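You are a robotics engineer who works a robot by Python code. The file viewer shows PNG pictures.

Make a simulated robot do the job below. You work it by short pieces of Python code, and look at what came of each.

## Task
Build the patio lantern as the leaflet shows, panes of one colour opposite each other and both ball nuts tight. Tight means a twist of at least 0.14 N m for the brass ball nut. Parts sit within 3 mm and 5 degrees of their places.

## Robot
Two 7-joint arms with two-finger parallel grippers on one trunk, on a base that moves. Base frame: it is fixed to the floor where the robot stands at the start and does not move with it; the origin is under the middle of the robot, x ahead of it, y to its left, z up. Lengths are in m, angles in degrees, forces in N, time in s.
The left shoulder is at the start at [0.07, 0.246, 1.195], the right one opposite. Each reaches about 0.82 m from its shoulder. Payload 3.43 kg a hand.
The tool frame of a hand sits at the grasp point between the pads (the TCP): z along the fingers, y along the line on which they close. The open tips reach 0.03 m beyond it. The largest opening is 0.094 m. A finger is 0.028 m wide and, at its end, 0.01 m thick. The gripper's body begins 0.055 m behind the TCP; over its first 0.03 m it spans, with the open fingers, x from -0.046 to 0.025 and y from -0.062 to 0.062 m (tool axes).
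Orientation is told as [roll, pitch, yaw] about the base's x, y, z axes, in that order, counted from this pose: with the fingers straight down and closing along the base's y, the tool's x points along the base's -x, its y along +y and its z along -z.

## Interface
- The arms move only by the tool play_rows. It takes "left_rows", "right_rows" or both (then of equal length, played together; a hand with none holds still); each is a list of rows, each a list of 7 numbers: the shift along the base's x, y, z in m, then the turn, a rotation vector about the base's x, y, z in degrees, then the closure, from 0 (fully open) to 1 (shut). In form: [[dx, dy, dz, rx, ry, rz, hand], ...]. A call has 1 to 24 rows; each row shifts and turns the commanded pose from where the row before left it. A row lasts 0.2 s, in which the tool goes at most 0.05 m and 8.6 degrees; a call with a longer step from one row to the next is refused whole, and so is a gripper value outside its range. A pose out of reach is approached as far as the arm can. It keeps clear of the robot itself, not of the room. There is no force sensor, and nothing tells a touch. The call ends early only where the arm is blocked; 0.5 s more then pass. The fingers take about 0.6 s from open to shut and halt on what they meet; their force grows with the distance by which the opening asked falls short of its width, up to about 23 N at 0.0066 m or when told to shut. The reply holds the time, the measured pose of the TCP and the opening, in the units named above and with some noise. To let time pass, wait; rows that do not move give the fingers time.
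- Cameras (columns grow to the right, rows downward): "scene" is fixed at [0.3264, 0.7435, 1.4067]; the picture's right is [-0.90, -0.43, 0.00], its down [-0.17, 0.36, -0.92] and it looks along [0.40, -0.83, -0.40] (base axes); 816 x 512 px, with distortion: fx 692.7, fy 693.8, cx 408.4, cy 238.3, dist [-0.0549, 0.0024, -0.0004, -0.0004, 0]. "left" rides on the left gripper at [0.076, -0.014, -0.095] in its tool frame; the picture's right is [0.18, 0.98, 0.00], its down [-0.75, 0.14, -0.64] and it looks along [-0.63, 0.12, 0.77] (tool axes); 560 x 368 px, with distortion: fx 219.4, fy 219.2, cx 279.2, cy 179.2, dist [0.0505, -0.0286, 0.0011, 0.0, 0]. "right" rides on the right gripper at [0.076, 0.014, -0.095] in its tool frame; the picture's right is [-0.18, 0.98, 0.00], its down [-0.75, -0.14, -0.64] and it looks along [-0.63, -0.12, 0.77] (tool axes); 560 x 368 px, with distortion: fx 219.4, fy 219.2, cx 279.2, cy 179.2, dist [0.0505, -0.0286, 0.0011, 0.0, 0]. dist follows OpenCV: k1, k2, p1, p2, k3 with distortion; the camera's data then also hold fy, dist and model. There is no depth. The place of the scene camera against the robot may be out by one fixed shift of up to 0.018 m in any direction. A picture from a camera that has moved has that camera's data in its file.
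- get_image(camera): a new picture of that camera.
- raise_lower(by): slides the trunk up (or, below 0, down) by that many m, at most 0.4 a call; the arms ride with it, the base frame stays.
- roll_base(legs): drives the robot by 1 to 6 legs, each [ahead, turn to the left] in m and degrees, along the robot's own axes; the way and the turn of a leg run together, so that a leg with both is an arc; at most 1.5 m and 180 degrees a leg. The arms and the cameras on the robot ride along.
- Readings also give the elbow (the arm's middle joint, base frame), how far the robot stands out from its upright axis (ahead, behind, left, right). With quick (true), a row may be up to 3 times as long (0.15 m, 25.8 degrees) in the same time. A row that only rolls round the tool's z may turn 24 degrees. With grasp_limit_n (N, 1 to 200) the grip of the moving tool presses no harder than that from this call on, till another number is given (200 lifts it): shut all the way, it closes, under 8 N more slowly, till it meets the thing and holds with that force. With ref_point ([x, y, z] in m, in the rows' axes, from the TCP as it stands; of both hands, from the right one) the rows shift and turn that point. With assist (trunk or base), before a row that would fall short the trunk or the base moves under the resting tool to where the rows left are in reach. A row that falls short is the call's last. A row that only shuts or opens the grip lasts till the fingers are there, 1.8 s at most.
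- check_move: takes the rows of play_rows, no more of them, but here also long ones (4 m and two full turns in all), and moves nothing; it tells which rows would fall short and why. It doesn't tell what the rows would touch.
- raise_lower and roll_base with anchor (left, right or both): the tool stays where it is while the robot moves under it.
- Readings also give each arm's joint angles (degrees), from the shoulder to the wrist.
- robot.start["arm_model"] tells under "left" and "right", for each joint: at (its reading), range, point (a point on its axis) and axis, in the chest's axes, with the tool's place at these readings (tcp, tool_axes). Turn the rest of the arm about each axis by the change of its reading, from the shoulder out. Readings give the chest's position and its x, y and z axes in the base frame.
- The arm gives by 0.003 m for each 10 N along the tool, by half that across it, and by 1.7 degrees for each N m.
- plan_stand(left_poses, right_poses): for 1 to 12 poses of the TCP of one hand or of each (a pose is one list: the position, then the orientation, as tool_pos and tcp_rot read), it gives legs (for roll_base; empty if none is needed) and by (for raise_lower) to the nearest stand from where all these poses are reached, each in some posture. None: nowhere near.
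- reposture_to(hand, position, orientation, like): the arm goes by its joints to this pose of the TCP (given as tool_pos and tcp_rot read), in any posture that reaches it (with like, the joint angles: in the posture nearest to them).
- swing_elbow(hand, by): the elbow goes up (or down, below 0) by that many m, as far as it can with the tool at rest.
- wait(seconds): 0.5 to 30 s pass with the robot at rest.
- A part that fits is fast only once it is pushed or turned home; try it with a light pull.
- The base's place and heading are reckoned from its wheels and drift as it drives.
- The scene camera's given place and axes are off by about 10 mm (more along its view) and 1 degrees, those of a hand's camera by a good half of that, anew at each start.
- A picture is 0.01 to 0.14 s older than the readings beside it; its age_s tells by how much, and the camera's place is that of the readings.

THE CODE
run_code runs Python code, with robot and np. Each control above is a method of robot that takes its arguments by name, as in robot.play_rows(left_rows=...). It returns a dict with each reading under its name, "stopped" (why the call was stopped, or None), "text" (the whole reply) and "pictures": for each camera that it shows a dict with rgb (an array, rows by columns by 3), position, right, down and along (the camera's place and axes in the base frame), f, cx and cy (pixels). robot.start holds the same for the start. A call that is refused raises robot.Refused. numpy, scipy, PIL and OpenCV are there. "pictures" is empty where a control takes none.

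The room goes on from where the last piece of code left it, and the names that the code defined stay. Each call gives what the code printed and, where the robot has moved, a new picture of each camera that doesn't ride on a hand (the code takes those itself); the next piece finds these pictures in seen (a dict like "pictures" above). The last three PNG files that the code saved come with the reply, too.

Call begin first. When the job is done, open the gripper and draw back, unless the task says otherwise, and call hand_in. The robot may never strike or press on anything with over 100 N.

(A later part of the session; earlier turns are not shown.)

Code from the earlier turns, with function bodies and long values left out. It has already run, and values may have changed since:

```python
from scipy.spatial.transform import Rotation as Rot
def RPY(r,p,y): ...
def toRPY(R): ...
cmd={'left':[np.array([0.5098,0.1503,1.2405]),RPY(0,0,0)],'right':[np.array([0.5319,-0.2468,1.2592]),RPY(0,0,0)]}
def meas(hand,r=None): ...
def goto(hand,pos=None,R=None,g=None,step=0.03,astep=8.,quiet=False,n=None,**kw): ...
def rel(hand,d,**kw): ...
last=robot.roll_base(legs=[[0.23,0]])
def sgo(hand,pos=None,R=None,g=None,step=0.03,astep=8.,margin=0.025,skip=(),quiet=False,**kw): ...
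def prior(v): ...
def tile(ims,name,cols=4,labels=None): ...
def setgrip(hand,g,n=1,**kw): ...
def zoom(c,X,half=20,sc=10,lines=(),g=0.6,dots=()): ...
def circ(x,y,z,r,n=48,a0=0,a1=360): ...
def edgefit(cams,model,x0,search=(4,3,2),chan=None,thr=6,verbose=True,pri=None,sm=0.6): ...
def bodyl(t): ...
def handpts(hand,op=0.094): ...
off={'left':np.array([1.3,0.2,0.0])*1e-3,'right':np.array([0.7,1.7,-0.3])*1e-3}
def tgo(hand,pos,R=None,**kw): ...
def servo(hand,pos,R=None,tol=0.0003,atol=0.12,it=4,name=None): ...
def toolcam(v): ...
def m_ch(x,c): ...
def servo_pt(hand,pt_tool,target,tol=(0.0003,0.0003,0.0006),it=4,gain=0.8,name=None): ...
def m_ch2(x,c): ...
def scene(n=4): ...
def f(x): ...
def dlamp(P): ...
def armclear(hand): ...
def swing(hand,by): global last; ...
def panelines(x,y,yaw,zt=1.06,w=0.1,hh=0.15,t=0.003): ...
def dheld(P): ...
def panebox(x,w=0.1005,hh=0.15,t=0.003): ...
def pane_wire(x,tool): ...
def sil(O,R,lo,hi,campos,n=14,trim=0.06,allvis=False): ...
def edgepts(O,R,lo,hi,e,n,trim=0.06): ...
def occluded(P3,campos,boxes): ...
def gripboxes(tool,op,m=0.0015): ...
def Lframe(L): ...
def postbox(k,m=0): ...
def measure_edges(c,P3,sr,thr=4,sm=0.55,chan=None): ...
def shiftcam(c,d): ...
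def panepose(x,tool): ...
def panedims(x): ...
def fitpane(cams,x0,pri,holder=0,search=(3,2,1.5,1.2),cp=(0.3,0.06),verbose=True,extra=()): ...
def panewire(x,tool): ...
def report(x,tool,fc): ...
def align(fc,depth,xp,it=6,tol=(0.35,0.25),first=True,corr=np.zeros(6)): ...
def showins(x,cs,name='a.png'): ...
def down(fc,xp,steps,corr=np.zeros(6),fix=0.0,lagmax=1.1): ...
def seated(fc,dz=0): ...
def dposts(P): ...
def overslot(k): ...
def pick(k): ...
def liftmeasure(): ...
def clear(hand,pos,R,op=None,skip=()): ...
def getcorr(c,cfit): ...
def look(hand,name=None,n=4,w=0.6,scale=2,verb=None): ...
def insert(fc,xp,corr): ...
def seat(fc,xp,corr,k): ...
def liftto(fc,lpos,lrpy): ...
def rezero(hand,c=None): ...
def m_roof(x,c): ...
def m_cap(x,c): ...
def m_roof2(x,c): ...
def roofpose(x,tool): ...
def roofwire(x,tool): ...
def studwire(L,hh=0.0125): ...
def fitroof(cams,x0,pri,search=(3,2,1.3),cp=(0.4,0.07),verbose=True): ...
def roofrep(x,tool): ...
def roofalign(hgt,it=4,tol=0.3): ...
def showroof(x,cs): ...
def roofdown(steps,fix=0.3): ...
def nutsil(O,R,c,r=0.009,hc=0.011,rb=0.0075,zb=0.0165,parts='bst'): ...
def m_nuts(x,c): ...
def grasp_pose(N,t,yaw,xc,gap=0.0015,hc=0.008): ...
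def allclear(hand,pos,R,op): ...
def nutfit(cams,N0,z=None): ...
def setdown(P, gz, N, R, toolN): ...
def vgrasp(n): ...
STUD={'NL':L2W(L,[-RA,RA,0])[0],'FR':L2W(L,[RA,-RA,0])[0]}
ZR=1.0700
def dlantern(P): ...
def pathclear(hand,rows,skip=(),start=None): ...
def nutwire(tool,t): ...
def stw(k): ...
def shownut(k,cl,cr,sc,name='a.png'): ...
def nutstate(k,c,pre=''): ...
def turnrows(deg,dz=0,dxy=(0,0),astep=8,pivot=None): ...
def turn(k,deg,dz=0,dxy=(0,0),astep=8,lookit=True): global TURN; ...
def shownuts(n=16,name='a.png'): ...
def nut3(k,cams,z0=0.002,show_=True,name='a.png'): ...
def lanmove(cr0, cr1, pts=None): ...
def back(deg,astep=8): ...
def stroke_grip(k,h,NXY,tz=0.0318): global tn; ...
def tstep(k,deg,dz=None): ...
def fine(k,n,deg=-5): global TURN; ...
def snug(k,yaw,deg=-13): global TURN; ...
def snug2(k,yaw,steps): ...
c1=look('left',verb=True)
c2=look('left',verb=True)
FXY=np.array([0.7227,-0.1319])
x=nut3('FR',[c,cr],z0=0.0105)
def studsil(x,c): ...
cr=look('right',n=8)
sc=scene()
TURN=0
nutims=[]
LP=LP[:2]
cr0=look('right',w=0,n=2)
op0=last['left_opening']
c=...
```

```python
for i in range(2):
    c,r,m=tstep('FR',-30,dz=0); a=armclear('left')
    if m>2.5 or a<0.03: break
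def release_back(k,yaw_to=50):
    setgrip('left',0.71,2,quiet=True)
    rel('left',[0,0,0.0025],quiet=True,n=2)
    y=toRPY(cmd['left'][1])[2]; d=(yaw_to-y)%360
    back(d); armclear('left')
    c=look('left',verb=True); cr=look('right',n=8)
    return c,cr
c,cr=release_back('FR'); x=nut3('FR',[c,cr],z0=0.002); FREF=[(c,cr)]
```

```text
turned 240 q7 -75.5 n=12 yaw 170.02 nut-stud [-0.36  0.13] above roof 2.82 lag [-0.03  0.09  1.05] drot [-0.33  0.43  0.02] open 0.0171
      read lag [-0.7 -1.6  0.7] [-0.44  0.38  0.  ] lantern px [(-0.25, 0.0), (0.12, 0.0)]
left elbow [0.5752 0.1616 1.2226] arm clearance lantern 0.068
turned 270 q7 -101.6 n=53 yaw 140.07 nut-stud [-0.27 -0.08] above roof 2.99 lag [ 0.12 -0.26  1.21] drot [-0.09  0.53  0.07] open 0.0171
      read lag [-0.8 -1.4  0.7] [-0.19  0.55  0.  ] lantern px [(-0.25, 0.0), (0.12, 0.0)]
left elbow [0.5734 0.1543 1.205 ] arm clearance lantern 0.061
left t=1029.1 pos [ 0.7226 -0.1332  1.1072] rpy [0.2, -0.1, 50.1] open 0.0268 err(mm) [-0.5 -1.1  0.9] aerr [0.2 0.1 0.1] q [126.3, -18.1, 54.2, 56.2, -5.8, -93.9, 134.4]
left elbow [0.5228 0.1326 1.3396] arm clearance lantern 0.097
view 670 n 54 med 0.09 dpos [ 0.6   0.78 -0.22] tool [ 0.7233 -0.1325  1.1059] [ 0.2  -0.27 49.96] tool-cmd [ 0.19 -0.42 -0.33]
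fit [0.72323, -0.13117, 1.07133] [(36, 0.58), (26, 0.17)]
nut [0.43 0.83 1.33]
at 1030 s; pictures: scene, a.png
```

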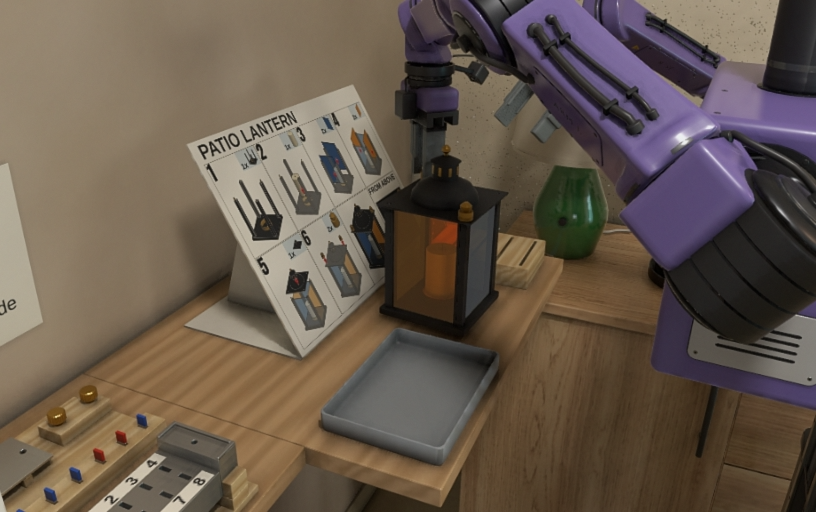

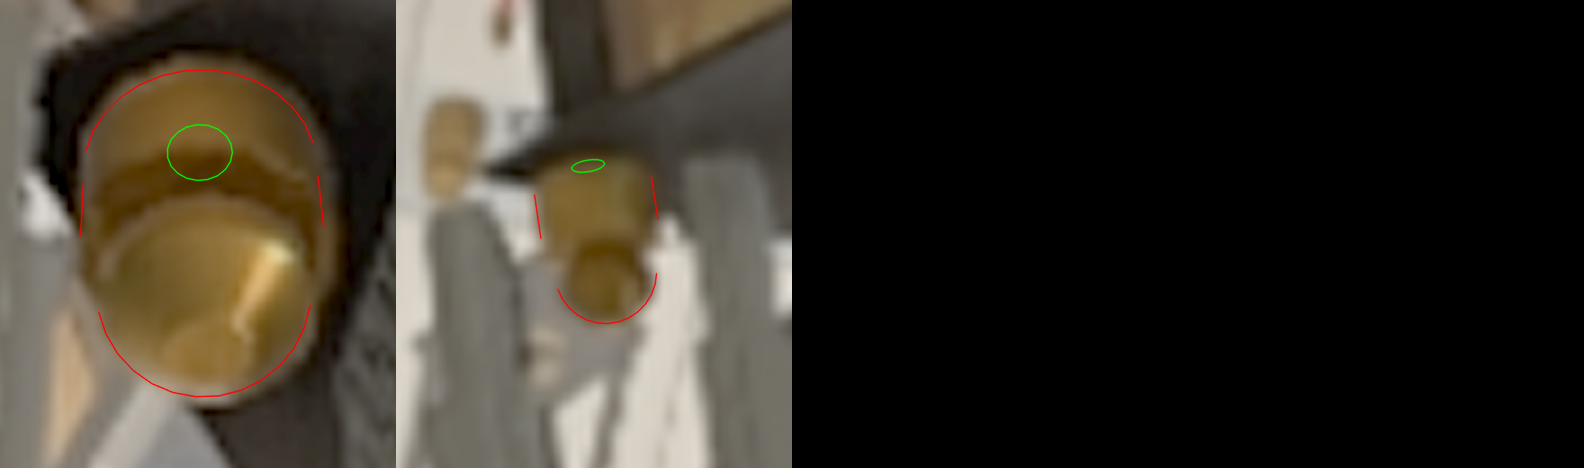

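```python
NXY=np.array([0.7227,-0.1319])
def stroke(k,steps=(-45,)*6):
    global cr0,op0,nutims
    h=max(0.0,0.0024-0.0008*TURN/360)
    stroke_grip(k,h,NXY,tz=0.0320)
    cr0=look('right',w=0,n=2); op0=last['left_opening']
    for s in steps:
        c,r,m=tstep(k,s,dz=(s/360*0.0008 if h>0.0005 else 0))
        if m>2.5 or last['left_opening']-op0>0.00035: print('STOP'); return False
    return True
nutims=[]
for j in range(2):
    if not stroke('FR'): break
    c,cr=release_back('FR'); x=nut3('FR',[c,cr],z0=0.001,show_=False); FREF.append((c,cr))
X=STUD['FR']*[1,1,0]+[0,0,ZR+0.012]
print([lanmove(FREF[0][1],r_[1],[X+[0,0,0.004]]+LP) for r_ in FREF[1:]])
tile([zoom(r_[1],X,(18,22),8,stw('FR')) for r_ in FREF],'a.png',6)
```

```text
e [-0.54 -0.29 -2.16]
   e [-0.66 -0.03 -0.97]
   e [ 0.56 -0.31  0.16]
   e [0.3  0.2  0.35]
left t=1036.3 pos [ 0.7217 -0.1339  1.1038] rpy [0.2, -0.2, 49.9] open 0.0169 err(mm) [-0.8 -0.9  0.4] aerr [ 0.3  0.  -0.1] q [126.2, -18.2, 54.0, 56.4, -6.0, -93.5, 134.2]
gripped n=51 yaw 49.93 nut-stud [-0.38 -0.12] above roof 1.52 lag [ 0.01 -0.03  0.07] drot [ 0.33 -0.03 -0.07] open 0.0169
turned 315 q7 95.8 n=38 yaw 4.99 nut-stud [-0.03  0.07] above roof 1.02 lag [ 0.2   0.22 -0.32] drot [ 0.22 -0.3  -0.01] open 0.0169
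      read lag [-0.5 -0.7  0.5] [ 0.23 -0.28  0.  ] lantern px [(0.0, 0.0), (0.0, 0.0)]
turned 360 q7 56.0 n=53 yaw -40.14 nut-stud [ 0.27 -0.18] above roof 0.84 lag [ 0.48  0.11 -0.41] drot [-0.02 -0.34 -0.14] open 0.0169
      read lag [-0.3 -0.7  0.5] [ 0.02 -0.28 -0.2 ] lantern px [(-0.12, -0.12), (0.0, 0.0)]
turned 405 q7 16.6 n=63 yaw -85.14 nut-stud [-0.03 -0.09] above roof 0.51 lag [ 0.21  0.36 -0.64] drot [-0.31 -0.29 -0.14] open 0.0169
      read lag [ 0.1 -1.5  0.5] [-0.37 -0.33 -0.2 ] lantern px [(0.25, 0.0), (0.12, 0.0)]
turned 450 q7 -23.3 n=43 yaw -130.24 nut-stud [-0.09 -0.01] above roof 0.54 lag [ 0.33  0.49 -0.51] drot [-0.41  0.04 -0.24] open 0.0169
      read lag [ 0.5 -0.8  1.4] [-0.5   0.03 -0.2 ] lantern px [(0.38, -0.12), (0.12, 0.0)]
turned 495 q7 -62.8 n=7 yaw -175.11 nut-stud [ 0.04 -1.85] above roof 1.69 lag [ 0.59 -1.42  0.74] drot [-0.29  0.28 -0.11] open 0.0169
      read lag [ 0.2 -1.1  1.4] [-0.32  0.27 -0.1 ] lantern px [(0.0, 0.0), (0.12, 0.0)]
turned 540 q7 -103.5 n=57 yaw 139.84 nut-stud [-0.06 -0.31] above roof 1.19 lag [ 0.56 -0.07  0.34] drot [ 0.04  0.4  -0.16] open 0.0169
      read lag [-0.5 -0.8 -0.3] [ 0.12  0.29 -0.3 ] lantern px [(0.0, 0.0), (0.12, 0.0)]
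left t=1059.7 pos [ 0.7221 -0.1334  1.1059] rpy [0.5, -0.2, 50.1] open 0.0269 err(mm) [-0.4 -0.4  0.6] aerr [0.5 0.3 0.1] q [123.8, -17.1, 56.7, 56.8, -10.1, -94.0, 136.2]
left elbow [0.5306 0.137  1.3414] arm clearance lantern 0.097
view 691 n 53 med 0.09 dpos [-0.01  0.38  0.29] tool [ 0.7223 -0.1332  1.1058] [ 0.36 -0.26 49.94] tool-cmd [-0.14 -0.24  0.49]
fit [0.72295, -0.13186, 1.07087] [(35, 0.49), (26, 0.16)]
nut [0.15 0.14 0.87]
   e [ 0.43  0.31 -2.64]
   e [-0.6   0.2  -0.32]
   e [ 0.58 -0.08 -0.18]
   e [-0.41 -0.22  0.04]
left t=1067.2 pos [ 0.7224 -0.1346  1.104 ] rpy [0.5, -0.2, 49.9] open 0.0169 err(mm) [-0.8 -2.   0.8] aerr [ 0.5  0.3 -0.1] q [123.5, -17.1, 56.5, 56.8, -10.2, -93.6, 135.8]
gripped n=52 yaw 49.94 nut-stud [0.16 0.39] above roof 1.42 lag [-0.1   0.05  0.26] drot [ 0.47  0.2  -0.05] open 0.0169
turned 585 q7 96.5 n=37 yaw 4.96 nut-stud [0.78 0.18] above roof 0.94 lag [ 0.29 -0.12 -0.12] drot [ 0.41 -0.22 -0.04] open 0.0169
      read lag [-0.4 -2.3  0.8] [ 0.42 -0.26 -0.1 ] lantern px [(0.25, 0.0), (0.12, 0.0)]
turned 630 q7 57.3 n=53 yaw -40.10 nut-stud [ 0.89 -0.75] above roof 0.49 lag [ 0.26 -0.89 -0.47] drot [ 0.11 -0.48 -0.1 ] open 0.0169
      read lag [-0.4 -2.8  0.8] [ 0.11 -0.49 -0.2 ] lantern px [(0.12, 0.0), (0.12, 0.0)]
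turned 675 q7 17.9 n=63 yaw -84.94 nut-stud [ 0.12 -0.95] above roof 0.54 lag [-0.44 -0.9  -0.32] drot [-0.23 -0.34  0.06] open 0.0169
      read lag [-0.6 -3.2  0.8] [-0.26 -0.42 -0.1 ] lantern px [(0.25, 0.0), (0.12, 0.0)]
turned 720 q7 -22.5 n=41 yaw -130.21 nut-stud [-0.62 -0.7 ] above roof 0.36 lag [-1.03 -0.52 -0.4 ] drot [-0.47 -0.06 -0.21] open 0.0169
      read lag [-0.7 -3.6  0.5] [-0.49 -0.11 -0.2 ] lantern px [(0.38, 0.0), (0.25, -0.12)]
turned 765 q7 -63.2 n=6 yaw -175.46 nut-stud [-0.55 -2.11] above roof 0.65 lag [-0.73 -1.98 -0.02] drot [-0.39  0.34 -0.46] open 0.0169
      read lag [-1.  -3.3  0.5] [-0.33  0.37 -0.5 ] lantern px [(0.0, 0.0), (0.0, -0.12)]
turned 810 q7 -102.4 n=56 yaw 139.72 nut-stud [-0.46  0.23] above roof 1.07 lag [-0.5   0.21  0.51] drot [-0.11  0.58 -0.28] open 0.017
      read lag [-1.1 -2.8  0.5] [-0.11  0.49 -0.3 ] lantern px [(-0.25, 0.0), (-0.12, -0.12)]
left t=1090.9 pos [ 0.7223 -0.1338  1.1059] rpy [0.4, -0.2, 49.9] open 0.0269 err(mm) [-0.9 -1.2  0.8] aerr [ 0.4  0.2 -0.1] q [124.3, -17.3, 56.1, 56.8, -9.2, -93.8, 135.6]
left elbow [0.5293 0.1368 1.3421] arm clearance lantern 0.097
view 712 n 53 med 0.08 dpos [0.4  0.57 0.02] tool [ 0.7228 -0.133   1.106 ] [ 0.37 -0.26 49.82] tool-cmd [-0.4  -0.37  0.94]
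fit [0.72331, -0.13133, 1.07019] [(34, 0.51), (26, 0.19)]
nut [0.51 0.67 0.19]
[[(np.float64(-0.12), np.float64(-0.25), 0.99), (np.float64(0.0), np.float64(0.0), 1.0), (np.float64(0.0), np.float64(0.0), 1.0)], [(np.float64(-0.12), np.float64(-0.38), 0.98), (np.float64(0.0), np.float64(0.0), 1.0), (np.float64(0.0), np.float64(0.0), 1.0)]]
at 1092 s; pictures: scene, a.png
```

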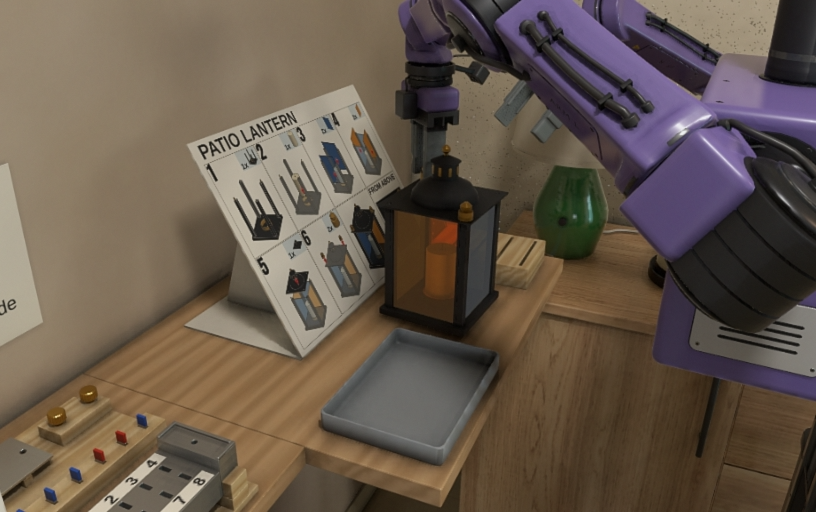

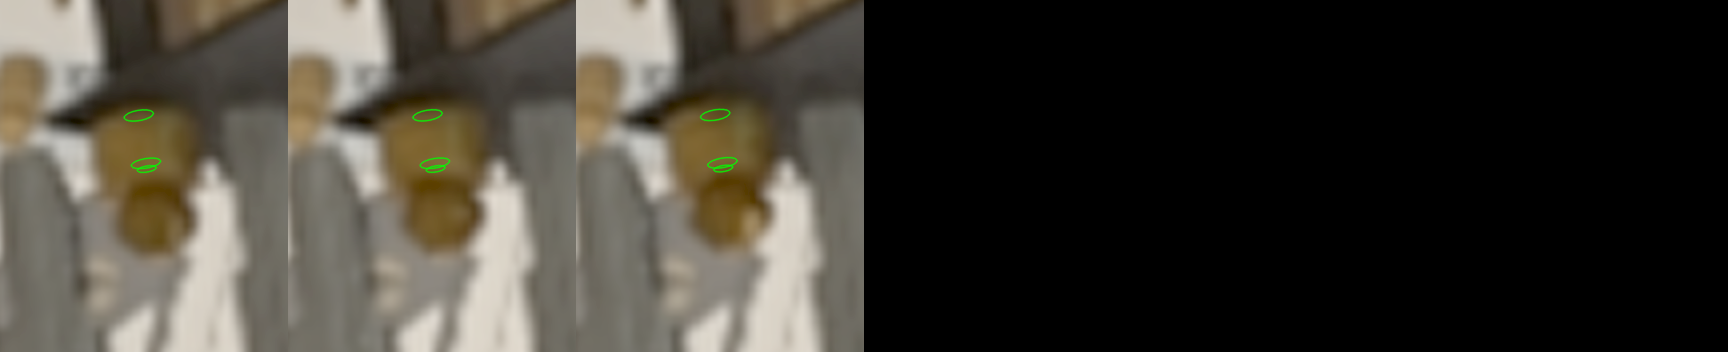

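```python
cmd['left'][1]=Rot.from_rotvec([0.42,0.13,-0.15],degrees=True).as_matrix()@cmd['left'][1]
goto('left',None,RPY(0,0,50),n=2)
ok=stroke('FR')
if ok:
    c,cr=release_back('FR'); x=nut3('FR',[c,cr],z0=0.0,show_=False); FREF.append((c,cr))
    ok=stroke('FR',steps=(-18,)*15)
if ok:
    c,cr=release_back('FR'); x=nut3('FR',[c,cr],z0=-0.0005,show_=False); FREF.append((c,cr))
print([lanmove(FREF[0][1],r_[1],[X+[0,0,0.004]]+LP) for r_ in FREF[1:]])
tile([zoom(r_[1],X,(18,22),8,stw('FR')) for r_ in FREF],'a.png',6)
```

```text
left t=1092.8 pos [ 0.7228 -0.1338  1.1057] rpy [-0.1, 0.0, 49.8] open 0.0269 err(mm) [-0.4 -1.2  0.6] aerr [-0.1 -0.1 -0.2] q [124.5, -17.0, 56.1, 57.3, -9.6, -93.0, 135.3]
   e [-0.08  0.55 -3.15]
   e [ 0.49 -0.15 -0.67]
   e [-0.5  -0.31 -0.49]
   e [-0.56  0.02 -0.27]
left t=1098.8 pos [ 0.7213 -0.1328  1.1034] rpy [-0.1, -0.1, 49.7] open 0.0168 err(mm) [-1.9 -0.2  0.5] aerr [ 0.  -0.1 -0.3] q [124.3, -17.0, 55.9, 57.5, -9.8, -92.5, 135.0]
gripped n=53 yaw 49.80 nut-stud [0.16 0.34] above roof 0.91 lag [-0.32  0.24  0.04] drot [ 0.04 -0.16 -0.2 ] open 0.0168
turned 855 q7 97.3 n=37 yaw 5.20 nut-stud [0.62 0.28] above roof 0.54 lag [ 0.12  0.25 -0.23] drot [-0.1  -0.21  0.2 ] open 0.0168
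      read lag [-1.4 -0.4  0.5] [-0.08 -0.21  0.1 ] lantern px [(0.12, 0.0), (0.12, 0.0)]
turned 900 q7 57.3 n=52 yaw -39.78 nut-stud [ 0.76 -0.63] above roof 0.15 lag [ 0.3  -0.61 -0.52] drot [-0.18 -0.13  0.22] open 0.0168
      read lag [-1.2 -1.   0.5] [-0.13 -0.15  0.1 ] lantern px [(0.5, 0.0), (0.25, 0.0)]
turned 945 q7 17.7 n=62 yaw -85.09 nut-stud [ 0.1  -0.76] above roof 0.10 lag [-0.3  -0.8  -0.47] drot [-0.07 -0.01 -0.09] open 0.0168
      read lag [-1.4 -1.6  0.5] [-0.1  -0.01 -0.1 ] lantern px [(0.62, 0.0), (0.38, 0.0)]
turned 990 q7 -22.5 n=42 yaw -130.17 nut-stud [-0.48 -0.43] above roof -0.07 lag [-0.8  -0.42 -0.54] drot [-0.16  0.11 -0.17] open 0.0168
      read lag [-0.1 -1.  -0.3] [-0.15  0.13 -0.2 ] lantern px [(0.38, 0.12), (0.25, 0.0)]
turned 1035 q7 -62.3 n=7 yaw -175.12 nut-stud [-0.33 -1.04] above roof 0.26 lag [-0.72 -1.09 -0.11] drot [-0.06 -0.02 -0.12] open 0.0168
      read lag [-0.6 -0.7 -0.3] [ 0.  -0.  -0.2] lantern px [(-0.25, 0.12), (0.12, 0.0)]
turned 1080 q7 -103.1 n=57 yaw 139.68 nut-stud [-0.32  0.2 ] above roof 0.59 lag [-0.66  0.1   0.32] drot [ 0.04  0.09 -0.32] open 0.0168
      read lag [-0.9 -0.2 -0.3] [ 0.06  0.08 -0.3 ] lantern px [(-0.62, 0.0), (-0.12, -0.12)]
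left t=1122.2 pos [ 0.7227 -0.1342  1.1052] rpy [0.0, 0.2, 49.9] open 0.0269 err(mm) [-0.5 -1.6  0.4] aerr [-0.2  0.1 -0.1] q [124.5, -17.0, 55.7, 57.3, -9.1, -92.7, 135.0]
left elbow [0.5297 0.1386 1.3432] arm clearance lantern 0.096
view 733 n 53 med 0.09 dpos [-0.23  0.41 -0.28] tool [ 0.723  -0.1322  1.1043] [ 0.03  0.17 49.87] tool-cmd [-0.28  0.39 -0.5 ]
fit [0.72339, -0.13108, 1.06967] [(34, 0.37), (26, 0.24)]
nut [ 0.59  0.92 -0.33]
   e [-0.16 -0.3  -2.22]
   e [-0.5   0.34 -0.75]
   e [ 0.68  0.25 -0.5 ]
   e [-0.33  0.04 -0.31]
left t=1129.7 pos [ 0.7223 -0.1339  1.1023] rpy [-0.2, -0.1, 49.7] open 0.0168 err(mm) [-0.9 -1.3 -0. ] aerr [-0.1 -0.2 -0.3] q [124.6, -17.2, 55.4, 57.5, -9.4, -92.2, 134.9]
gripped n=51 yaw 49.84 nut-stud [0.04 0.33] above roof 0.30 lag [-0.4   0.16 -0.01] drot [ 0.07 -0.18 -0.16] open 0.0168
turned 1098 q7 119.8 n=47 yaw 31.94 nut-stud [0.24 0.19] above roof 0.24 lag [-0.2   0.04 -0.07] drot [ 0.04 -0.17 -0.06] open 0.0168
      read lag [-0.7 -1.3 -0.1] [ 0.11 -0.17 -0.1 ] lantern px [(-0.12, 0.0), (0.0, 0.0)]
turned 1116 q7 103.7 n=39 yaw 14.06 nut-stud [0.35 0.29] above roof -0.08 lag [-0.12  0.19 -0.39] drot [-0.05 -0.23  0.06] open 0.0168
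      read lag [-0.5 -1.3 -0.1] [-0.05 -0.22 -0.  ] lantern px [(-0.25, 0.0), (0.0, 0.0)]
turned 1134 q7 88.6 n=42 yaw -3.95 nut-stud [0.56 0.22] above roof -0.30 lag [ 0.11  0.2  -0.61] drot [-0.18 -0.2   0.05] open 0.0168
      read lag [-0.3 -1.5 -0.2] [-0.22 -0.29 -0.1 ] lantern px [(0.38, 0.0), (0.12, 0.0)]
turned 1152 q7 73.2 n=59 yaw -22.03 nut-stud [ 0.75 -0.1 ] above roof -0.44 lag [ 0.31 -0.1  -0.75] drot [-0.23 -0.19 -0.03] open 0.0168
      read lag [-0.2 -1.6 -0.2] [-0.21 -0.24 -0.1 ] lantern px [(0.25, 0.0), (0.12, 0.0)]
turned 1170 q7 56.6 n=52 yaw -40.26 nut-stud [ 0.64 -0.41] above roof -0.38 lag [ 0.26 -0.51 -0.69] drot [-0.06 -0.07 -0.26] open 0.0168
      read lag [-0.1 -1.9 -0.2] [-0.06 -0.08 -0.2 ] lantern px [(0.25, 0.0), (0.12, 0.0)]
turned 1188 q7 41.3 n=49 yaw -58.04 nut-stud [ 0.37 -0.52] above roof -0.54 lag [ 0.01 -0.6  -0.85] drot [-0.09 -0.04 -0.04] open 0.0168
      read lag [-0.1 -2.1 -0.3] [-0.08 -0.05 -0.1 ] lantern px [(0.0, 0.0), (0.12, 0.0)]
turned 1206 q7 25.5 n=58 yaw -76.19 nut-stud [ 0.18 -0.6 ] above roof -0.52 lag [-0.15 -0.66 -0.83] drot [-0.12  0.01 -0.19] open 0.0168
      read lag [-0.1 -2.2 -0.3] [-0.22  0.05 -0.3 ] lantern px [(0.38, 0.0), (0.25, 0.0)]
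turned 1224 q7 9.2 n=59 yaw -93.89 nut-stud [-0.06 -0.42] above roof -0.70 lag [-0.39 -0.51 -1.01] drot [-0.07  0.02  0.11] open 0.0168
      read lag [-0.3 -2.4 -0.4] [-0.11 -0.09  0.  ] lantern px [(0.38, 0.0), (0.25, 0.0)]
turned 1242 q7 -6.5 n=61 yaw -111.91 nut-stud [-0.22 -0.49] above roof -0.74 lag [-0.54 -0.61 -1.05] drot [-0.02  0.04  0.09] open 0.0168
      read lag [-0.5 -2.5 -0.4] [0.  0.  0.1] lantern px [(0.5, 0.0), (0.25, 0.0)]
turned 1260 q7 -22.6 n=44 yaw -129.97 nut-stud [-0.36 -0.22] above roof -0.73 lag [-0.67 -0.32 -1.04] drot [-0.05  0.06  0.03] open 0.0168
      read lag [-0.6 -2.5 -0.4] [ 0.   0.  -0.1] lantern px [(0.0, 0.0), (0.12, 0.0)]
turned 1278 q7 -38.7 n=30 yaw -148.16 nut-stud [-0.45 -0.21] above roof -0.71 lag [-0.73 -0.34 -1.02] drot [ 0.    0.1  -0.16] open 0.0168
      read lag [-0.8 -2.6 -0.5] [-0.08 -0.05 -0.2 ] lantern px [(-0.25, 0.0), (0.0, 0.0)]
turned 1296 q7 -54.8 n=12 yaw -166.19 nut-stud [-0.49 -0.17] above roof -0.87 lag [-0.76 -0.32 -1.18] drot [ 0.03  0.12 -0.19] open 0.0168
      read lag [-1.  -2.5 -0.5] [-0.02  0.1  -0.2 ] lantern px [(-0.38, 0.0), (0.0, 0.0)]
turned 1314 q7 -70.5 n=4 yaw 176.08 nut-stud [-0.13 -0.75] above roof 0.75 lag [-0.4  -0.86  0.44] drot [-0.03  0.13  0.08] open 0.0168
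      read lag [-0.7 -1.1  1.1] [-0.09  0.21  0.1 ] lantern px [(-0.25, 0.0), (0.0, 0.0)]
turned 1332 q7 -87.6 n=26 yaw 157.81 nut-stud [-0.41  0.07] above roof 0.22 lag [-0.7  -0.06 -0.09] drot [ 0.01  0.1  -0.19] open 0.0168
      read lag [-0.7 -1.   1.1] [ 0.04  0.09 -0.2 ] lantern px [(-0.25, 0.0), (0.0, 0.0)]
turned 1350 q7 -103.5 n=57 yaw 139.73 nut-stud [-0.27  0.06] above roof -0.00 lag [-0.53 -0.11 -0.31] drot [ 0.07  0.13 -0.27] open 0.0168
      read lag [-0.8 -0.8  1.1] [ 0.08 -0.06 -0.3 ] lantern px [(-0.38, 0.0), (0.0, -0.12)]
left t=1164.4 pos [ 0.7231 -0.1325  1.1055] rpy [-0.4, 0.1, 49.9] open 0.027 err(mm) [-0.1  0.1  0.7] aerr [-0.3 -0.2 -0.1] q [124.9, -17.0, 54.9, 58.2, -9.3, -91.0, 134.3]
left elbow [0.5273 0.1385 1.3489] arm clearance lantern 0.097
view 772 n 54 med 0.09 dpos [ 0.44  0.47 -0.16] tool [ 0.7232 -0.1319  1.1045] [-0.35  0.01 49.98] tool-cmd [ 0.05  0.63 -0.26]
fit [0.72318, -0.13131, 1.06931] [(29, 0.53), (26, 0.2)]
nut [ 0.38  0.69 -0.69]
[[(np.float64(-0.12), np.float64(-0.25), 0.99), (np.float64(0.0), np.float64(0.0), 1.0), (np.float64(0.0), np.float64(0.0), 1.0)], [(np.float64(-0.12), np.float64(-0.38), 0.98), (np.float64(0.0), np.float64(0.0), 1.0), (np.float64(0.0), np.float64(0.0), 1.0)], [(np.float64(-0.25), np.float64(-0.5), 0.98), (np.float64(0.0), np.float64(0.0), 0.99), (np.float64(0.0), np.float64(0.0), 1.0)], [(np.float64(-0.25), np.float64(-0.62), 0.93), (np.float64(0.0), np.float64(0.0), 0.99), (np.float64(0.0), np.float64(0.0), 1.0)]]
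at 1166 s; pictures: scene, a.png
```

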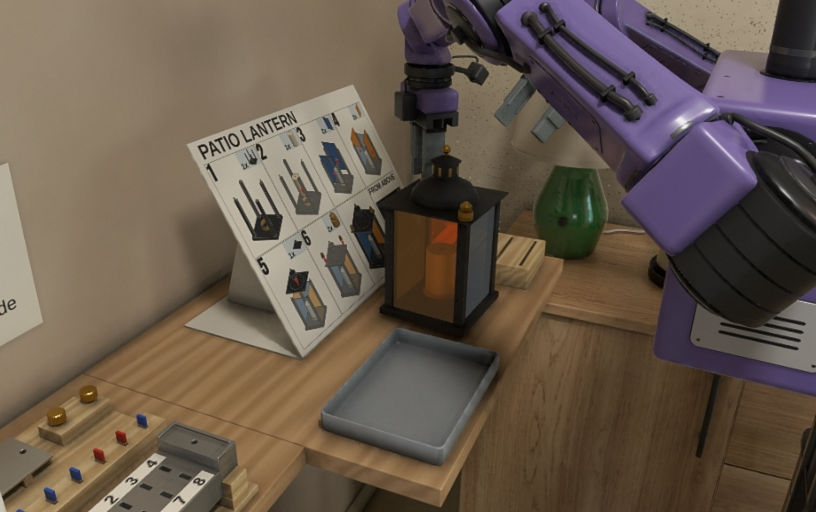

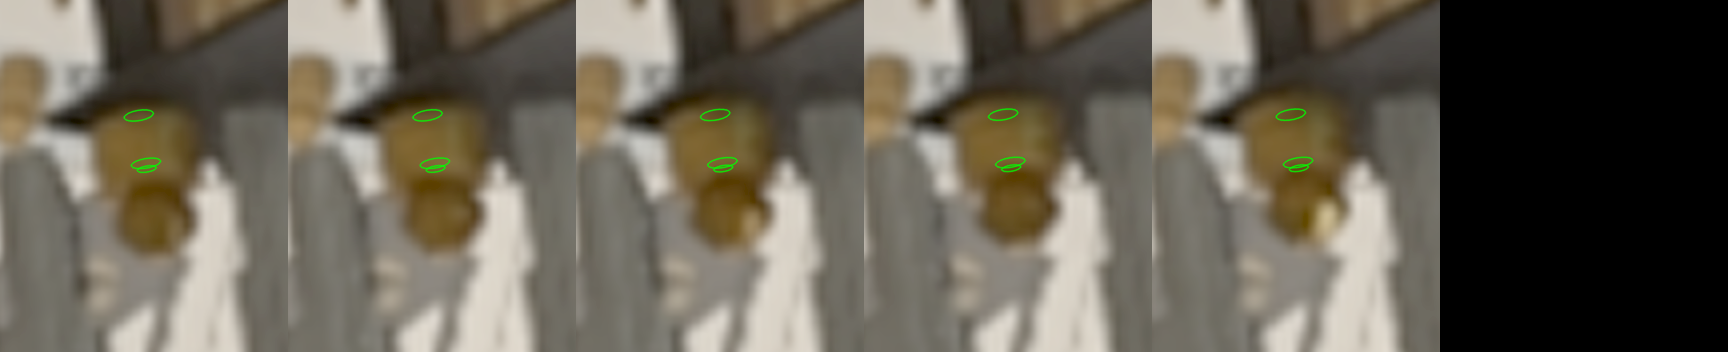

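```python
nutims=[]
ok=stroke('FR',steps=(-10,)*27); print(ok,TURN)
shownuts()
```

```text
e [-0.69 -0.47 -2.5 ]
   e [ 0.01  0.41 -0.51]
   e [ 0.02  0.39 -0.55]
   e [ 0.22 -0.35 -0.51]
left t=1171.7 pos [ 0.7231 -0.1327  1.1026] rpy [-0.3, 0.1, 49.9] open 0.0168 err(mm) [ 0.7 -0.6  0.1] aerr [-0.3 -0.2 -0.1] q [124.8, -17.1, 54.7, 58.5, -9.4, -90.5, 134.2]
gripped n=51 yaw 49.96 nut-stud [-0.03  0.12] above roof 0.35 lag [ 0.28 -0.33 -0.16] drot [-0.27 -0.23 -0.04] open 0.0168
turned 1360 q7 126.2 n=50 yaw 39.87 nut-stud [0.02 0.21] above roof 0.27 lag [ 0.36 -0.2  -0.24] drot [-0.33 -0.19 -0.13] open 0.0168
      read lag [ 0.7 -0.6 -0. ] [-0.45 -0.24 -0.1 ] lantern px [(0.38, 0.0), (0.12, 0.0)]
turned 1370 q7 117.4 n=46 yaw 29.98 nut-stud [-0.02  0.18] above roof 0.18 lag [ 0.33 -0.31 -0.34] drot [-0.19 -0.16 -0.02] open 0.0168
      read lag [ 0.9 -0.6 -0. ] [-0.26 -0.15 -0.1 ] lantern px [(0.25, 0.0), (0.0, 0.0)]
turned 1380 q7 108.4 n=40 yaw 20.01 nut-stud [0.12 0.32] above roof 0.19 lag [ 0.53 -0.13 -0.32] drot [-0.28 -0.07  0.01] open 0.0168
      read lag [ 1.  -0.7 -0. ] [-0.22  0.03  0.  ] lantern px [(0.25, 0.0), (0.12, 0.0)]
turned 1390 q7 100.4 n=37 yaw 9.97 nut-stud [0.32 0.23] above roof -0.03 lag [ 0.72 -0.2  -0.54] drot [-0.3  -0.08 -0.03] open 0.0168
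      read lag [ 1.  -0.6 -0. ] [-0.3  -0.05 -0.1 ] lantern px [(0.5, 0.0), (0.12, 0.0)]
turned 1400 q7 91.4 n=39 yaw -0.07 nut-stud [0.41 0.16] above roof -0.13 lag [ 0.83 -0.25 -0.65] drot [-0.34 -0.05 -0.07] open 0.0168
      read lag [ 1.1 -0.7 -0.1] [-0.3 -0.1 -0.1] lantern px [(0.38, 0.0), (0.12, 0.0)]
turned 1410 q7 83.2 n=54 yaw -9.95 nut-stud [0.47 0.1 ] above roof -0.29 lag [ 0.86 -0.3  -0.8 ] drot [-0.36 -0.09  0.05] open 0.0168
      read lag [ 1.2 -0.7 -0.1] [-0.33 -0.14 -0.  ] lantern px [(0.12, 0.0), (0.12, 0.0)]
turned 1420 q7 74.3 n=59 yaw -19.80 nut-stud [0.51 0.08] above roof -0.34 lag [ 0.9  -0.38 -0.86] drot [-0.25 -0.09  0.2 ] open 0.0168
      read lag [ 1.3 -0.8 -0.1] [-0.35 -0.09  0.2 ] lantern px [(0.12, 0.0), (0.12, 0.0)]
turned 1430 q7 65.1 n=54 yaw -30.03 nut-stud [ 0.45 -0.06] above roof -0.46 lag [ 0.85 -0.65 -0.98] drot [-0.01 -0.08 -0.03] open 0.0168
      read lag [ 1.3 -1.  -0.1] [-0.05 -0.09 -0.1 ] lantern px [(0.0, 0.0), (0.0, 0.0)]
turned 1440 q7 56.7 n=51 yaw -39.94 nut-stud [ 0.39 -0.26] above roof -0.55 lag [ 0.86 -0.81 -1.07] drot [-0.1   0.05  0.06] open 0.0169
      read lag [ 1.4 -1.  -0.1] [-0.08  0.06  0.1 ] lantern px [(0.0, 0.0), (0.12, 0.0)]
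turned 1450 q7 48.0 n=52 yaw -50.15 nut-stud [ 0.3  -0.22] above roof -0.54 lag [ 0.77 -0.68 -1.05] drot [-0.23  0.07 -0.15] open 0.0169
      read lag [ 1.4 -1.1 -0.2] [-0.28  0.03 -0.2 ] lantern px [(0.5, -0.12), (0.25, -0.12)]
turned 1460 q7 39.2 n=47 yaw -59.88 nut-stud [ 0.09 -0.05] above roof -0.46 lag [ 0.59 -0.56 -0.98] drot [-0.15  0.1   0.12] open 0.0169
      read lag [ 1.4 -1.1 -0.2] [-0.19  0.12 -0.  ] lantern px [(0.38, -0.12), (0.25, -0.12)]
turned 1470 q7 29.9 n=52 yaw -69.92 nut-stud [ 0.16 -0.18] above roof -0.37 lag [ 0.73 -0.74 -0.89] drot [-0.08  0.24  0.08] open 0.0169
      read lag [ 1.5 -1.2 -0.2] [-0.1   0.28  0.1 ] lantern px [(0.38, 0.0), (0.25, -0.12)]
turned 1480 q7 22.0 n=61 yaw -79.59 nut-stud [ 0.06 -0.06] above roof -0.51 lag [ 0.58 -0.57 -1.02] drot [-0.17  0.14  0.41] open 0.0169
      read lag [ 1.4 -1.1 -0.2] [-0.21  0.06  0.4 ] lantern px [(0.38, 0.0), (0.25, 0.0)]
turned 1490 q7 12.3 n=62 yaw -89.99 nut-stud [-0.04 -0.02] above roof -0.50 lag [ 0.43 -0.56 -1.02] drot [-0.1   0.04  0.01] open 0.0172
      read lag [-0.3 -1.5  0.1] [-0.1  0.   0. ] lantern px [(0.12, 0.0), (0.12, 0.0)]
STOP
False 1490
at 1191 s; pictures: scene, a.png
```

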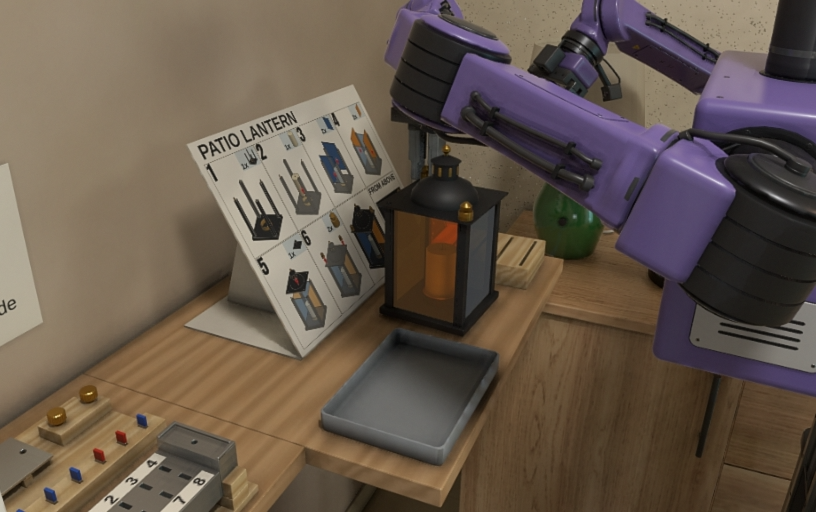

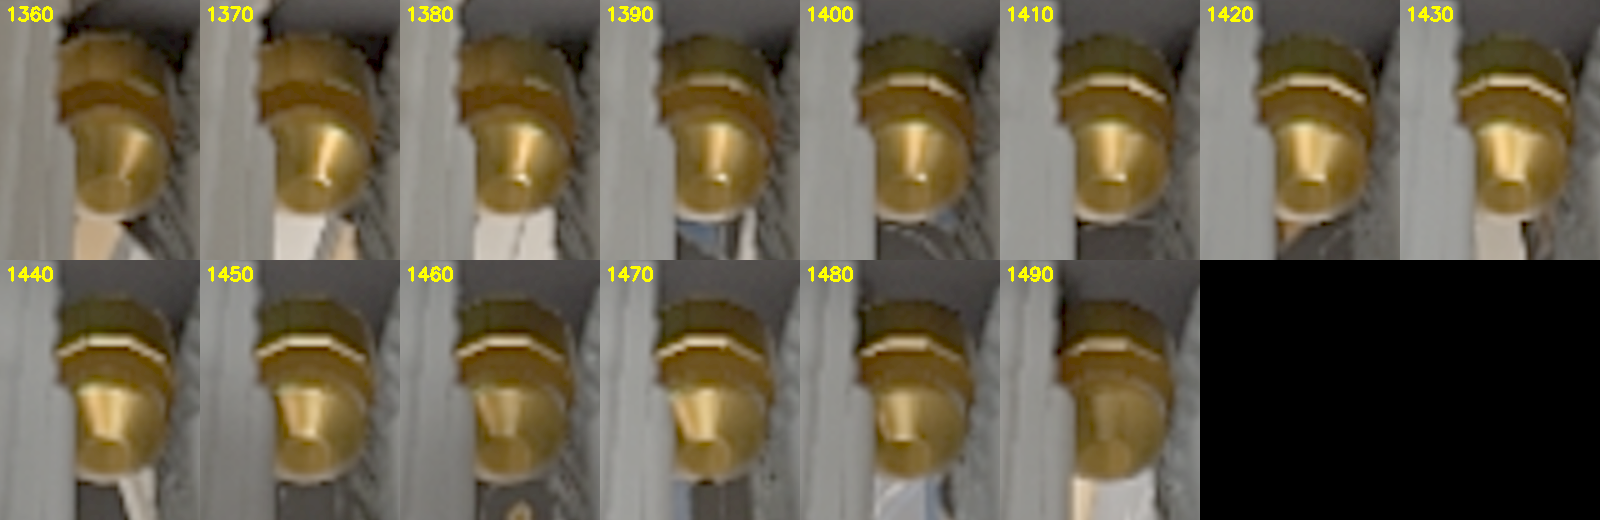

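```python
fine('FR',3,-4)
snug2('FR',-83,[-4,-4,-4,-4])
snug2('FR',-85,[-4,-4,-4,-4])
cr=look('right'); print(lanmove(FREF[0][1],cr,LP))
```

```text
1494 open 0.0172 read drot [0.01 0.2  0.4 ] vis [0.03 0.11 0.62] n 61 lag [ 0.5 -0.4 -1.1] [(0.38, -0.12), (0.25, 0.0)]
1498 open 0.0174 read drot [-0.01 -0.1   0.4 ] vis [-0.02 -0.04  0.53] n 65 lag [ 0.5  0.1 -1.1] [(0.25, -0.12), (0.12, 0.0)]
1502 open 0.0176 read drot [-0.14 -0.18  0.3 ] vis [-0.03 -0.18  0.35] n 69 lag [ 0.7  0.7 -1.2] [(0.25, -0.12), (0.12, 0.0)]
   e [ 1.02 -0.77  1.25]
   e [ 0.92 -0.57  0.48]
   e [-0.76  0.39 -0.51]
   e [ 0.4   0.04 -0.38]
left t=1201.1 pos [ 0.7226 -0.132   1.1029] rpy [-0.1, -0.2, -83.1] open 0.0171 err(mm) [ 0.8 -0.5  0.5] aerr [-0.2  0.1 -0.1] q [107.7, -10.4, 81.2, 57.8, -34.0, -108.6, 18.6]
gripped n=63 yaw -83.09 nut-stud [0.05 0.04] above roof 0.46 lag [ 0.57 -0.03  0.08] drot [-0.03  0.1  -0.09] open 0.0171
[(-83.0, 0.0171, -0.09), (-87.0, 0.017, 0.07), (-91.0, 0.0168, 0.19), (-95.0, 0.017, 0.73), (-99.0, 0.017, 0.68)] released 0.0
   e [ 0.5  -0.01  0.63]
   e [ 0.36  0.18 -0.24]
left t=1209.9 pos [ 0.7224 -0.1324  1.1026] rpy [-0.1, -0.1, -85.3] open 0.0177 err(mm) [ 0.5 -0.8  0.4] aerr [-0.1  0.1 -0.3] q [107.3, -10.2, 81.5, 58.2, -34.5, -108.6, 16.5]
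gripped n=62 yaw -85.29 nut-stud [ 0.04 -0.01] above roof 0.23 lag [ 0.47  0.06 -0.01] drot [-0.08  0.14 -0.29] open 0.0177
[(-85.0, 0.0177, -0.29), (-89.0, 0.017, 0.26), (-93.0, 0.0168, 0.13), (-97.0, 0.0168, 0.52), (-101.0, 0.0169, 0.43)] released -0.23
[(np.float64(-0.5), np.float64(0.0), 0.9), (np.float64(0.0), np.float64(0.0), 0.99)]
at 1215 s; pictures: scene
```

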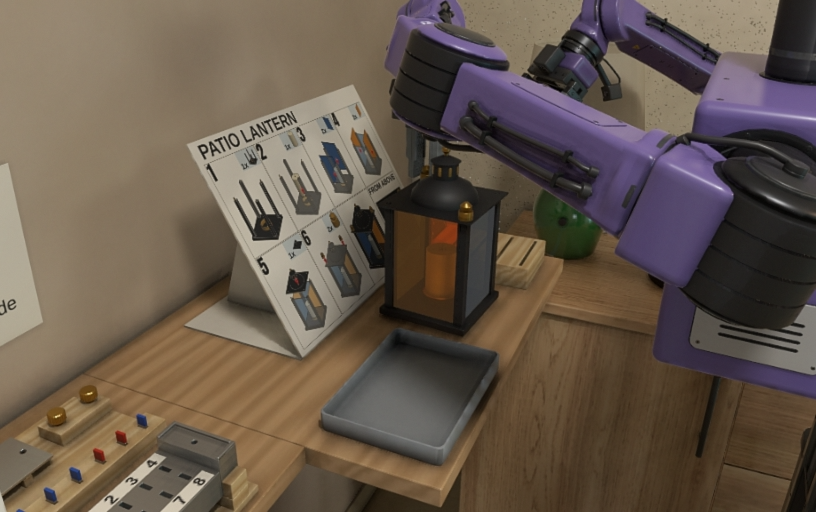

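```python
snug2('FR',-95,[-4,-4,-4,-4,-3])
cr=look('right'); print(lanmove(FREF[0][1],cr,LP))
```

```text
e [ 0.1   0.25 -0.3 ]
left t=1218.1 pos [ 0.7218 -0.1332  1.1027] rpy [0.1, 0.0, -95.0] open 0.0171 err(mm) [-0.3 -1.5  0.4] aerr [-0.  -0.1 -0. ] q [106.2, -10.2, 83.3, 58.1, -35.9, -110.1, 8.0]
gripped n=63 yaw -95.01 nut-stud [-0.    0.02] above roof 0.25 lag [ 0.18  0.19 -0.04] drot [ 0.08 -0.14 -0.01] open 0.0171
[(-95.0, 0.0171, -0.01), (-99.0, 0.0171, 0.48), (-103.0, 0.0169, 0.36), (-107.0, 0.0169, 0.29), (-111.0, 0.0172, 0.26), (-114.0, 0.0175, 0.66)] released -0.02
[(np.float64(-0.5), np.float64(0.0), 0.89), (np.float64(0.0), np.float64(0.0), 0.99)]
at 1224 s; pictures: scene
```

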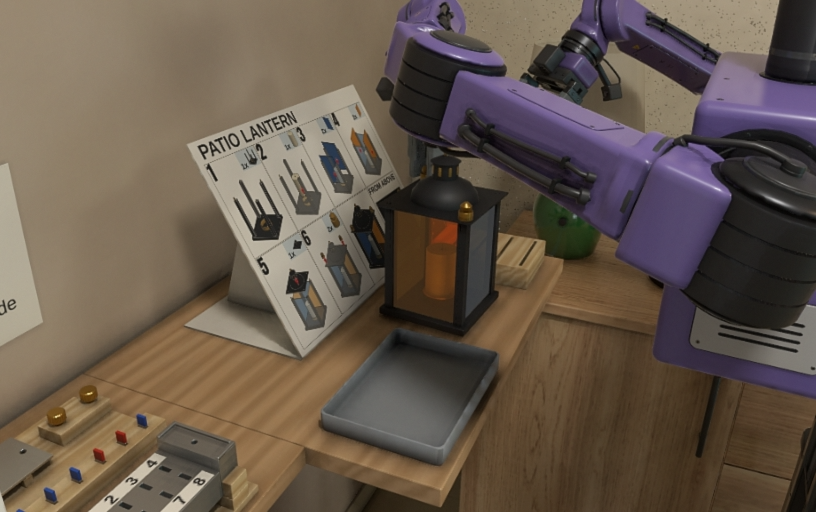

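```python
snug2('FR',-104,[-4,-4,-4,-4,-3])
cr=look('right'); print(lanmove(FREF[0][1],cr,LP))
```

```text
e [ 0.44  0.03 -0.29]
   e [ 0.44  0.03 -0.3 ]
   e [-0.53 -0.12 -0.12]
   e [-0.55 -0.14 -0.15]
left t=1230.8 pos [ 0.7215 -0.1317  1.1033] rpy [-0.1, 0.3, -104.1] open 0.017 err(mm) [-1.5 -0.4  1.1] aerr [ 0.3  0.  -0.1] q [103.3, -10.1, 86.8, 57.9, -38.9, -113.1, 1.1]
gripped n=71 yaw -104.01 nut-stud [0.07 0.28] above roof 0.08 lag [-0.41  0.05 -0.07] drot [ 0.31  0.07 -0.01] open 0.017
[(-104.0, 0.017, -0.01), (-108.0, 0.017, 0.72), (-112.0, 0.0172, 0.64), (-116.0, 0.0176, 0.37), (-120.0, 0.0175, 0.49), (-123.0, 0.0174, 0.29)] released -0.29
[(np.float64(-0.5), np.float64(0.0), 0.89), (np.float64(0.0), np.float64(0.0), 0.99)]
at 1236 s; pictures: scene
```

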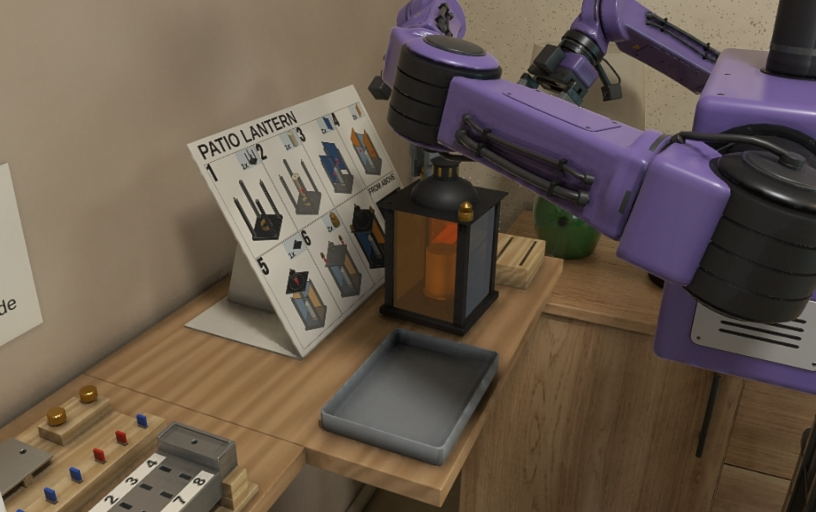

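```python
rel('left',[0,0,0.03],step=0.01,quiet=True)
c=look('left',verb=True); cr=look('right',n=8); x=nut3('FR',[c,cr],z0=-0.0009,name='b.png')
sgo('left',[0.7227,-0.132,1.205],RPY(0,0,-86),margin=0.004,skip=('lantern',),step=0.02); armclear('left')
sgo('left',[0.615,-0.0165,1.205],margin=0.015,step=0.02); armclear('left')
c=look('left',verb=True); off['left']=c['tool'][0]-cmd['left'][0]
tgo('left',[0.615,-0.016,1.135],margin=0.008,step=0.015); armclear('left')
c=look('left',verb=True); off['left']=c['tool'][0]-cmd['left'][0]; sc=scene()
m=nutfit([c],STUD['NL'][:2],z=ZR-0.0009); print(m)
shownut('NL',c,cr,sc)
```

```text
view 863 n 60 med 0.12 dpos [-0.55  0.69 -1.21] tool [ 0.7219 -0.13    1.1324] [   0.13    0.13 -123.33] tool-cmd [-1.27  1.25  0.2 ]
fit [0.72252, -0.13208, 1.06962] [(39, 0.32), (26, 0.15)]
nut [-0.28 -0.08 -0.38]
left t=1240.2 pos [ 0.7194 -0.1318  1.2046] rpy [-0.1, -0.1, -86.1] open 0.0267 err(mm) [-3.3  0.2 -0.4] aerr [-0.1  0.1 -0.1] q [118.1, -15.6, 84.6, 43.6, -17.6, -125.3, 18.5]
left elbow [0.5369 0.1397 1.3204] arm clearance lantern 0.163
left t=1242.4 pos [ 0.6135 -0.0178  1.2055] rpy [0.0, -0.2, -86.2] open 0.0267 err(mm) [-1.5 -1.3  0.5] aerr [-0.2 -0.  -0.2] q [126.3, 17.9, 86.2, 97.5, -17.5, -113.6, 30.6]
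left elbow [0.5272 0.3067 1.3618] arm clearance lantern 0.2
view 865 n 118 med 0.09 dpos [-0.27  0.57 -0.38] tool [ 0.6135 -0.0168  1.2051] [ -0.08  -0.06 -86.16] tool-cmd [-1.46 -0.26  0.09]
left t=1244.5 pos [ 0.6153 -0.0171  1.1363] rpy [-0.1, -0.1, -86.2] open 0.0267 err(mm) [-1.2 -1.4  1.4] aerr [-0.1  0.1 -0.2] q [118.4, 19.0, 84.2, 104.1, -29.5, -105.7, 30.3]
left elbow [0.5473 0.312  1.327 ] arm clearance lantern 0.131
view 866 n 80 med 0.1 dpos [-0.36  0.85  0.25] tool [ 0.6144 -0.0164  1.1353] [ -0.1   -0.04 -86.15] tool-cmd [-2.11 -0.66  0.41]
fit [0.61515, -0.0171] [(37, 0.53)]
[ 0.6151 -0.0171]
at 1245 s; pictures: scene, b.png, a.png
```

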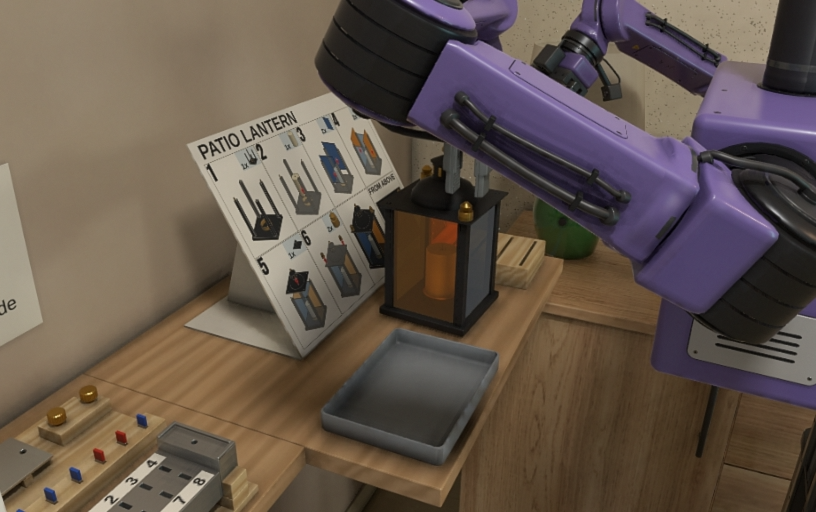

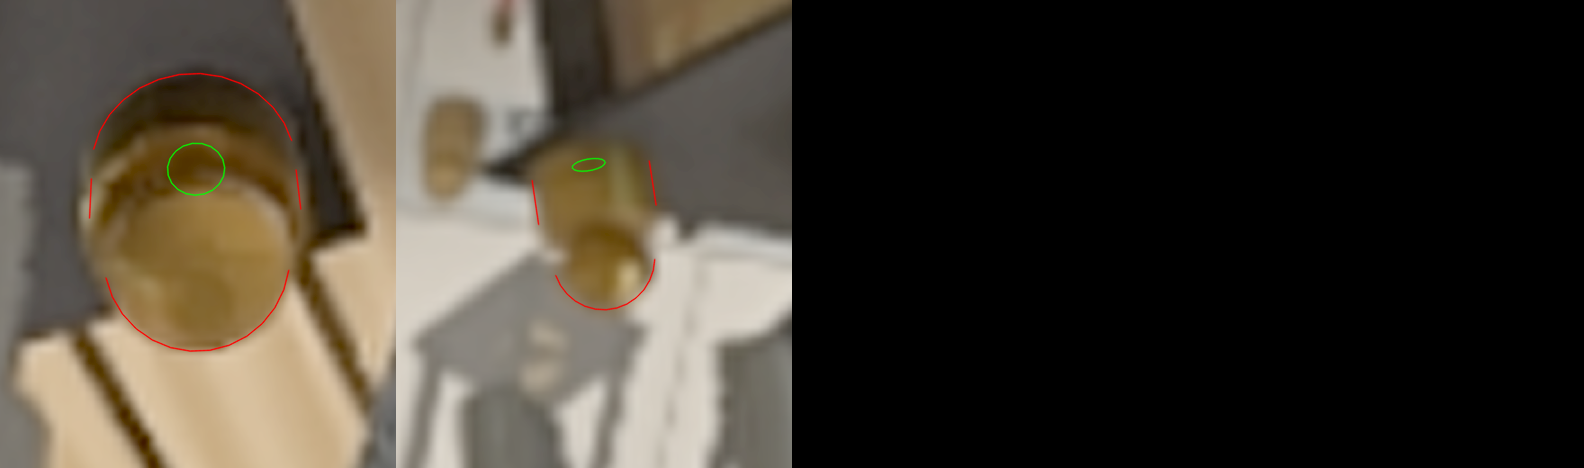

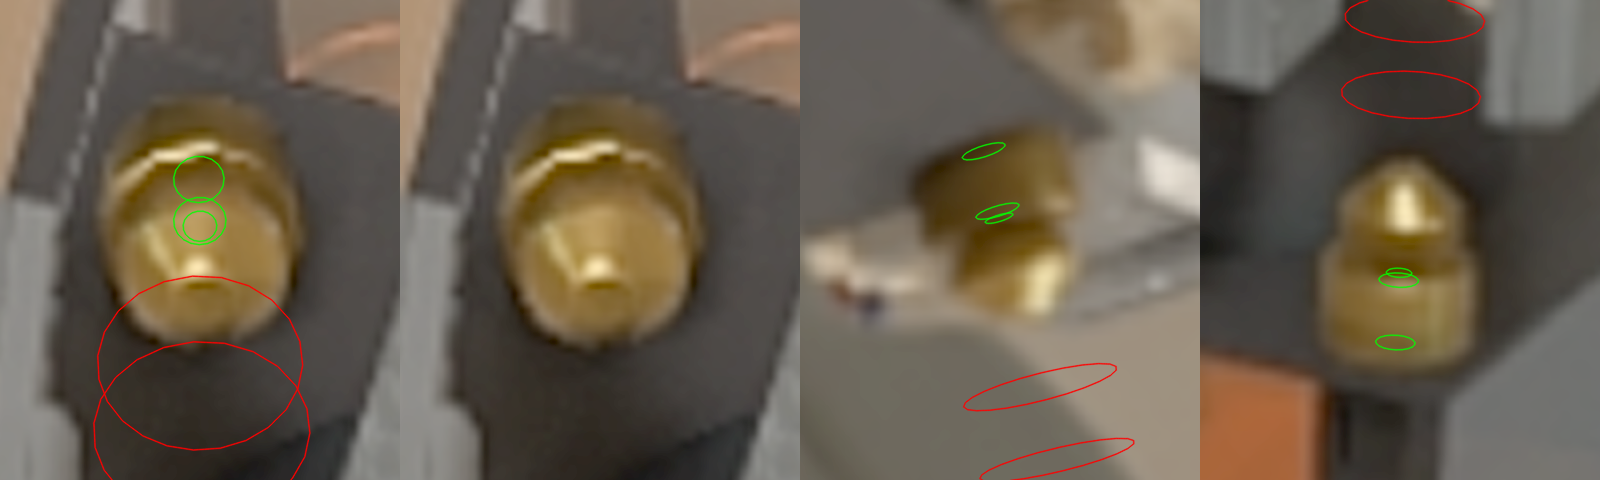

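```python
NXY=np.array([0.6152,-0.0165])
tgo('left',[0.6148,-0.016,1.1045],margin=0.002,step=0.008,quiet=True)
snug2('NL',-86,[-4,-4,-4,-4])
cr=look('right'); print(lanmove(FREF[0][1],cr,[STUD['FR']*[1,1,0]+[0,0,ZR+0.012],LP[1]]))
```

```text
e [-0.46 -0.31 -2.36]
   e [-0.36 -0.57 -0.45]
   e [-0.39 -0.59 -0.51]
   e [ 0.45 -0.01 -0.38]
left t=1252.5 pos [ 0.6152 -0.0177  1.1022] rpy [0.0, -0.1, -86.2] open 0.0168 err(mm) [ 0.9 -1.7 -0.2] aerr [-0.1 -0.  -0.2] q [115.1, 19.2, 82.8, 106.3, -34.9, -102.4, 30.2]
gripped n=60 yaw -86.21 nut-stud [0.17 0.13] above roof 0.33 lag [ 0.4   0.12 -0.06] drot [-0.03  0.08 -0.21] open 0.0168
[(-86.0, 0.0168, -0.21), (-90.0, 0.0168, 0.37), (-94.0, 0.0168, 0.4), (-98.0, 0.0174, 0.39), (-102.0, 0.0176, -0.01)] released -0.07
[(np.float64(-0.25), np.float64(-0.38), 0.9), (np.float64(0.0), np.float64(0.0), 0.98)]
at 1258 s; pictures: scene
```

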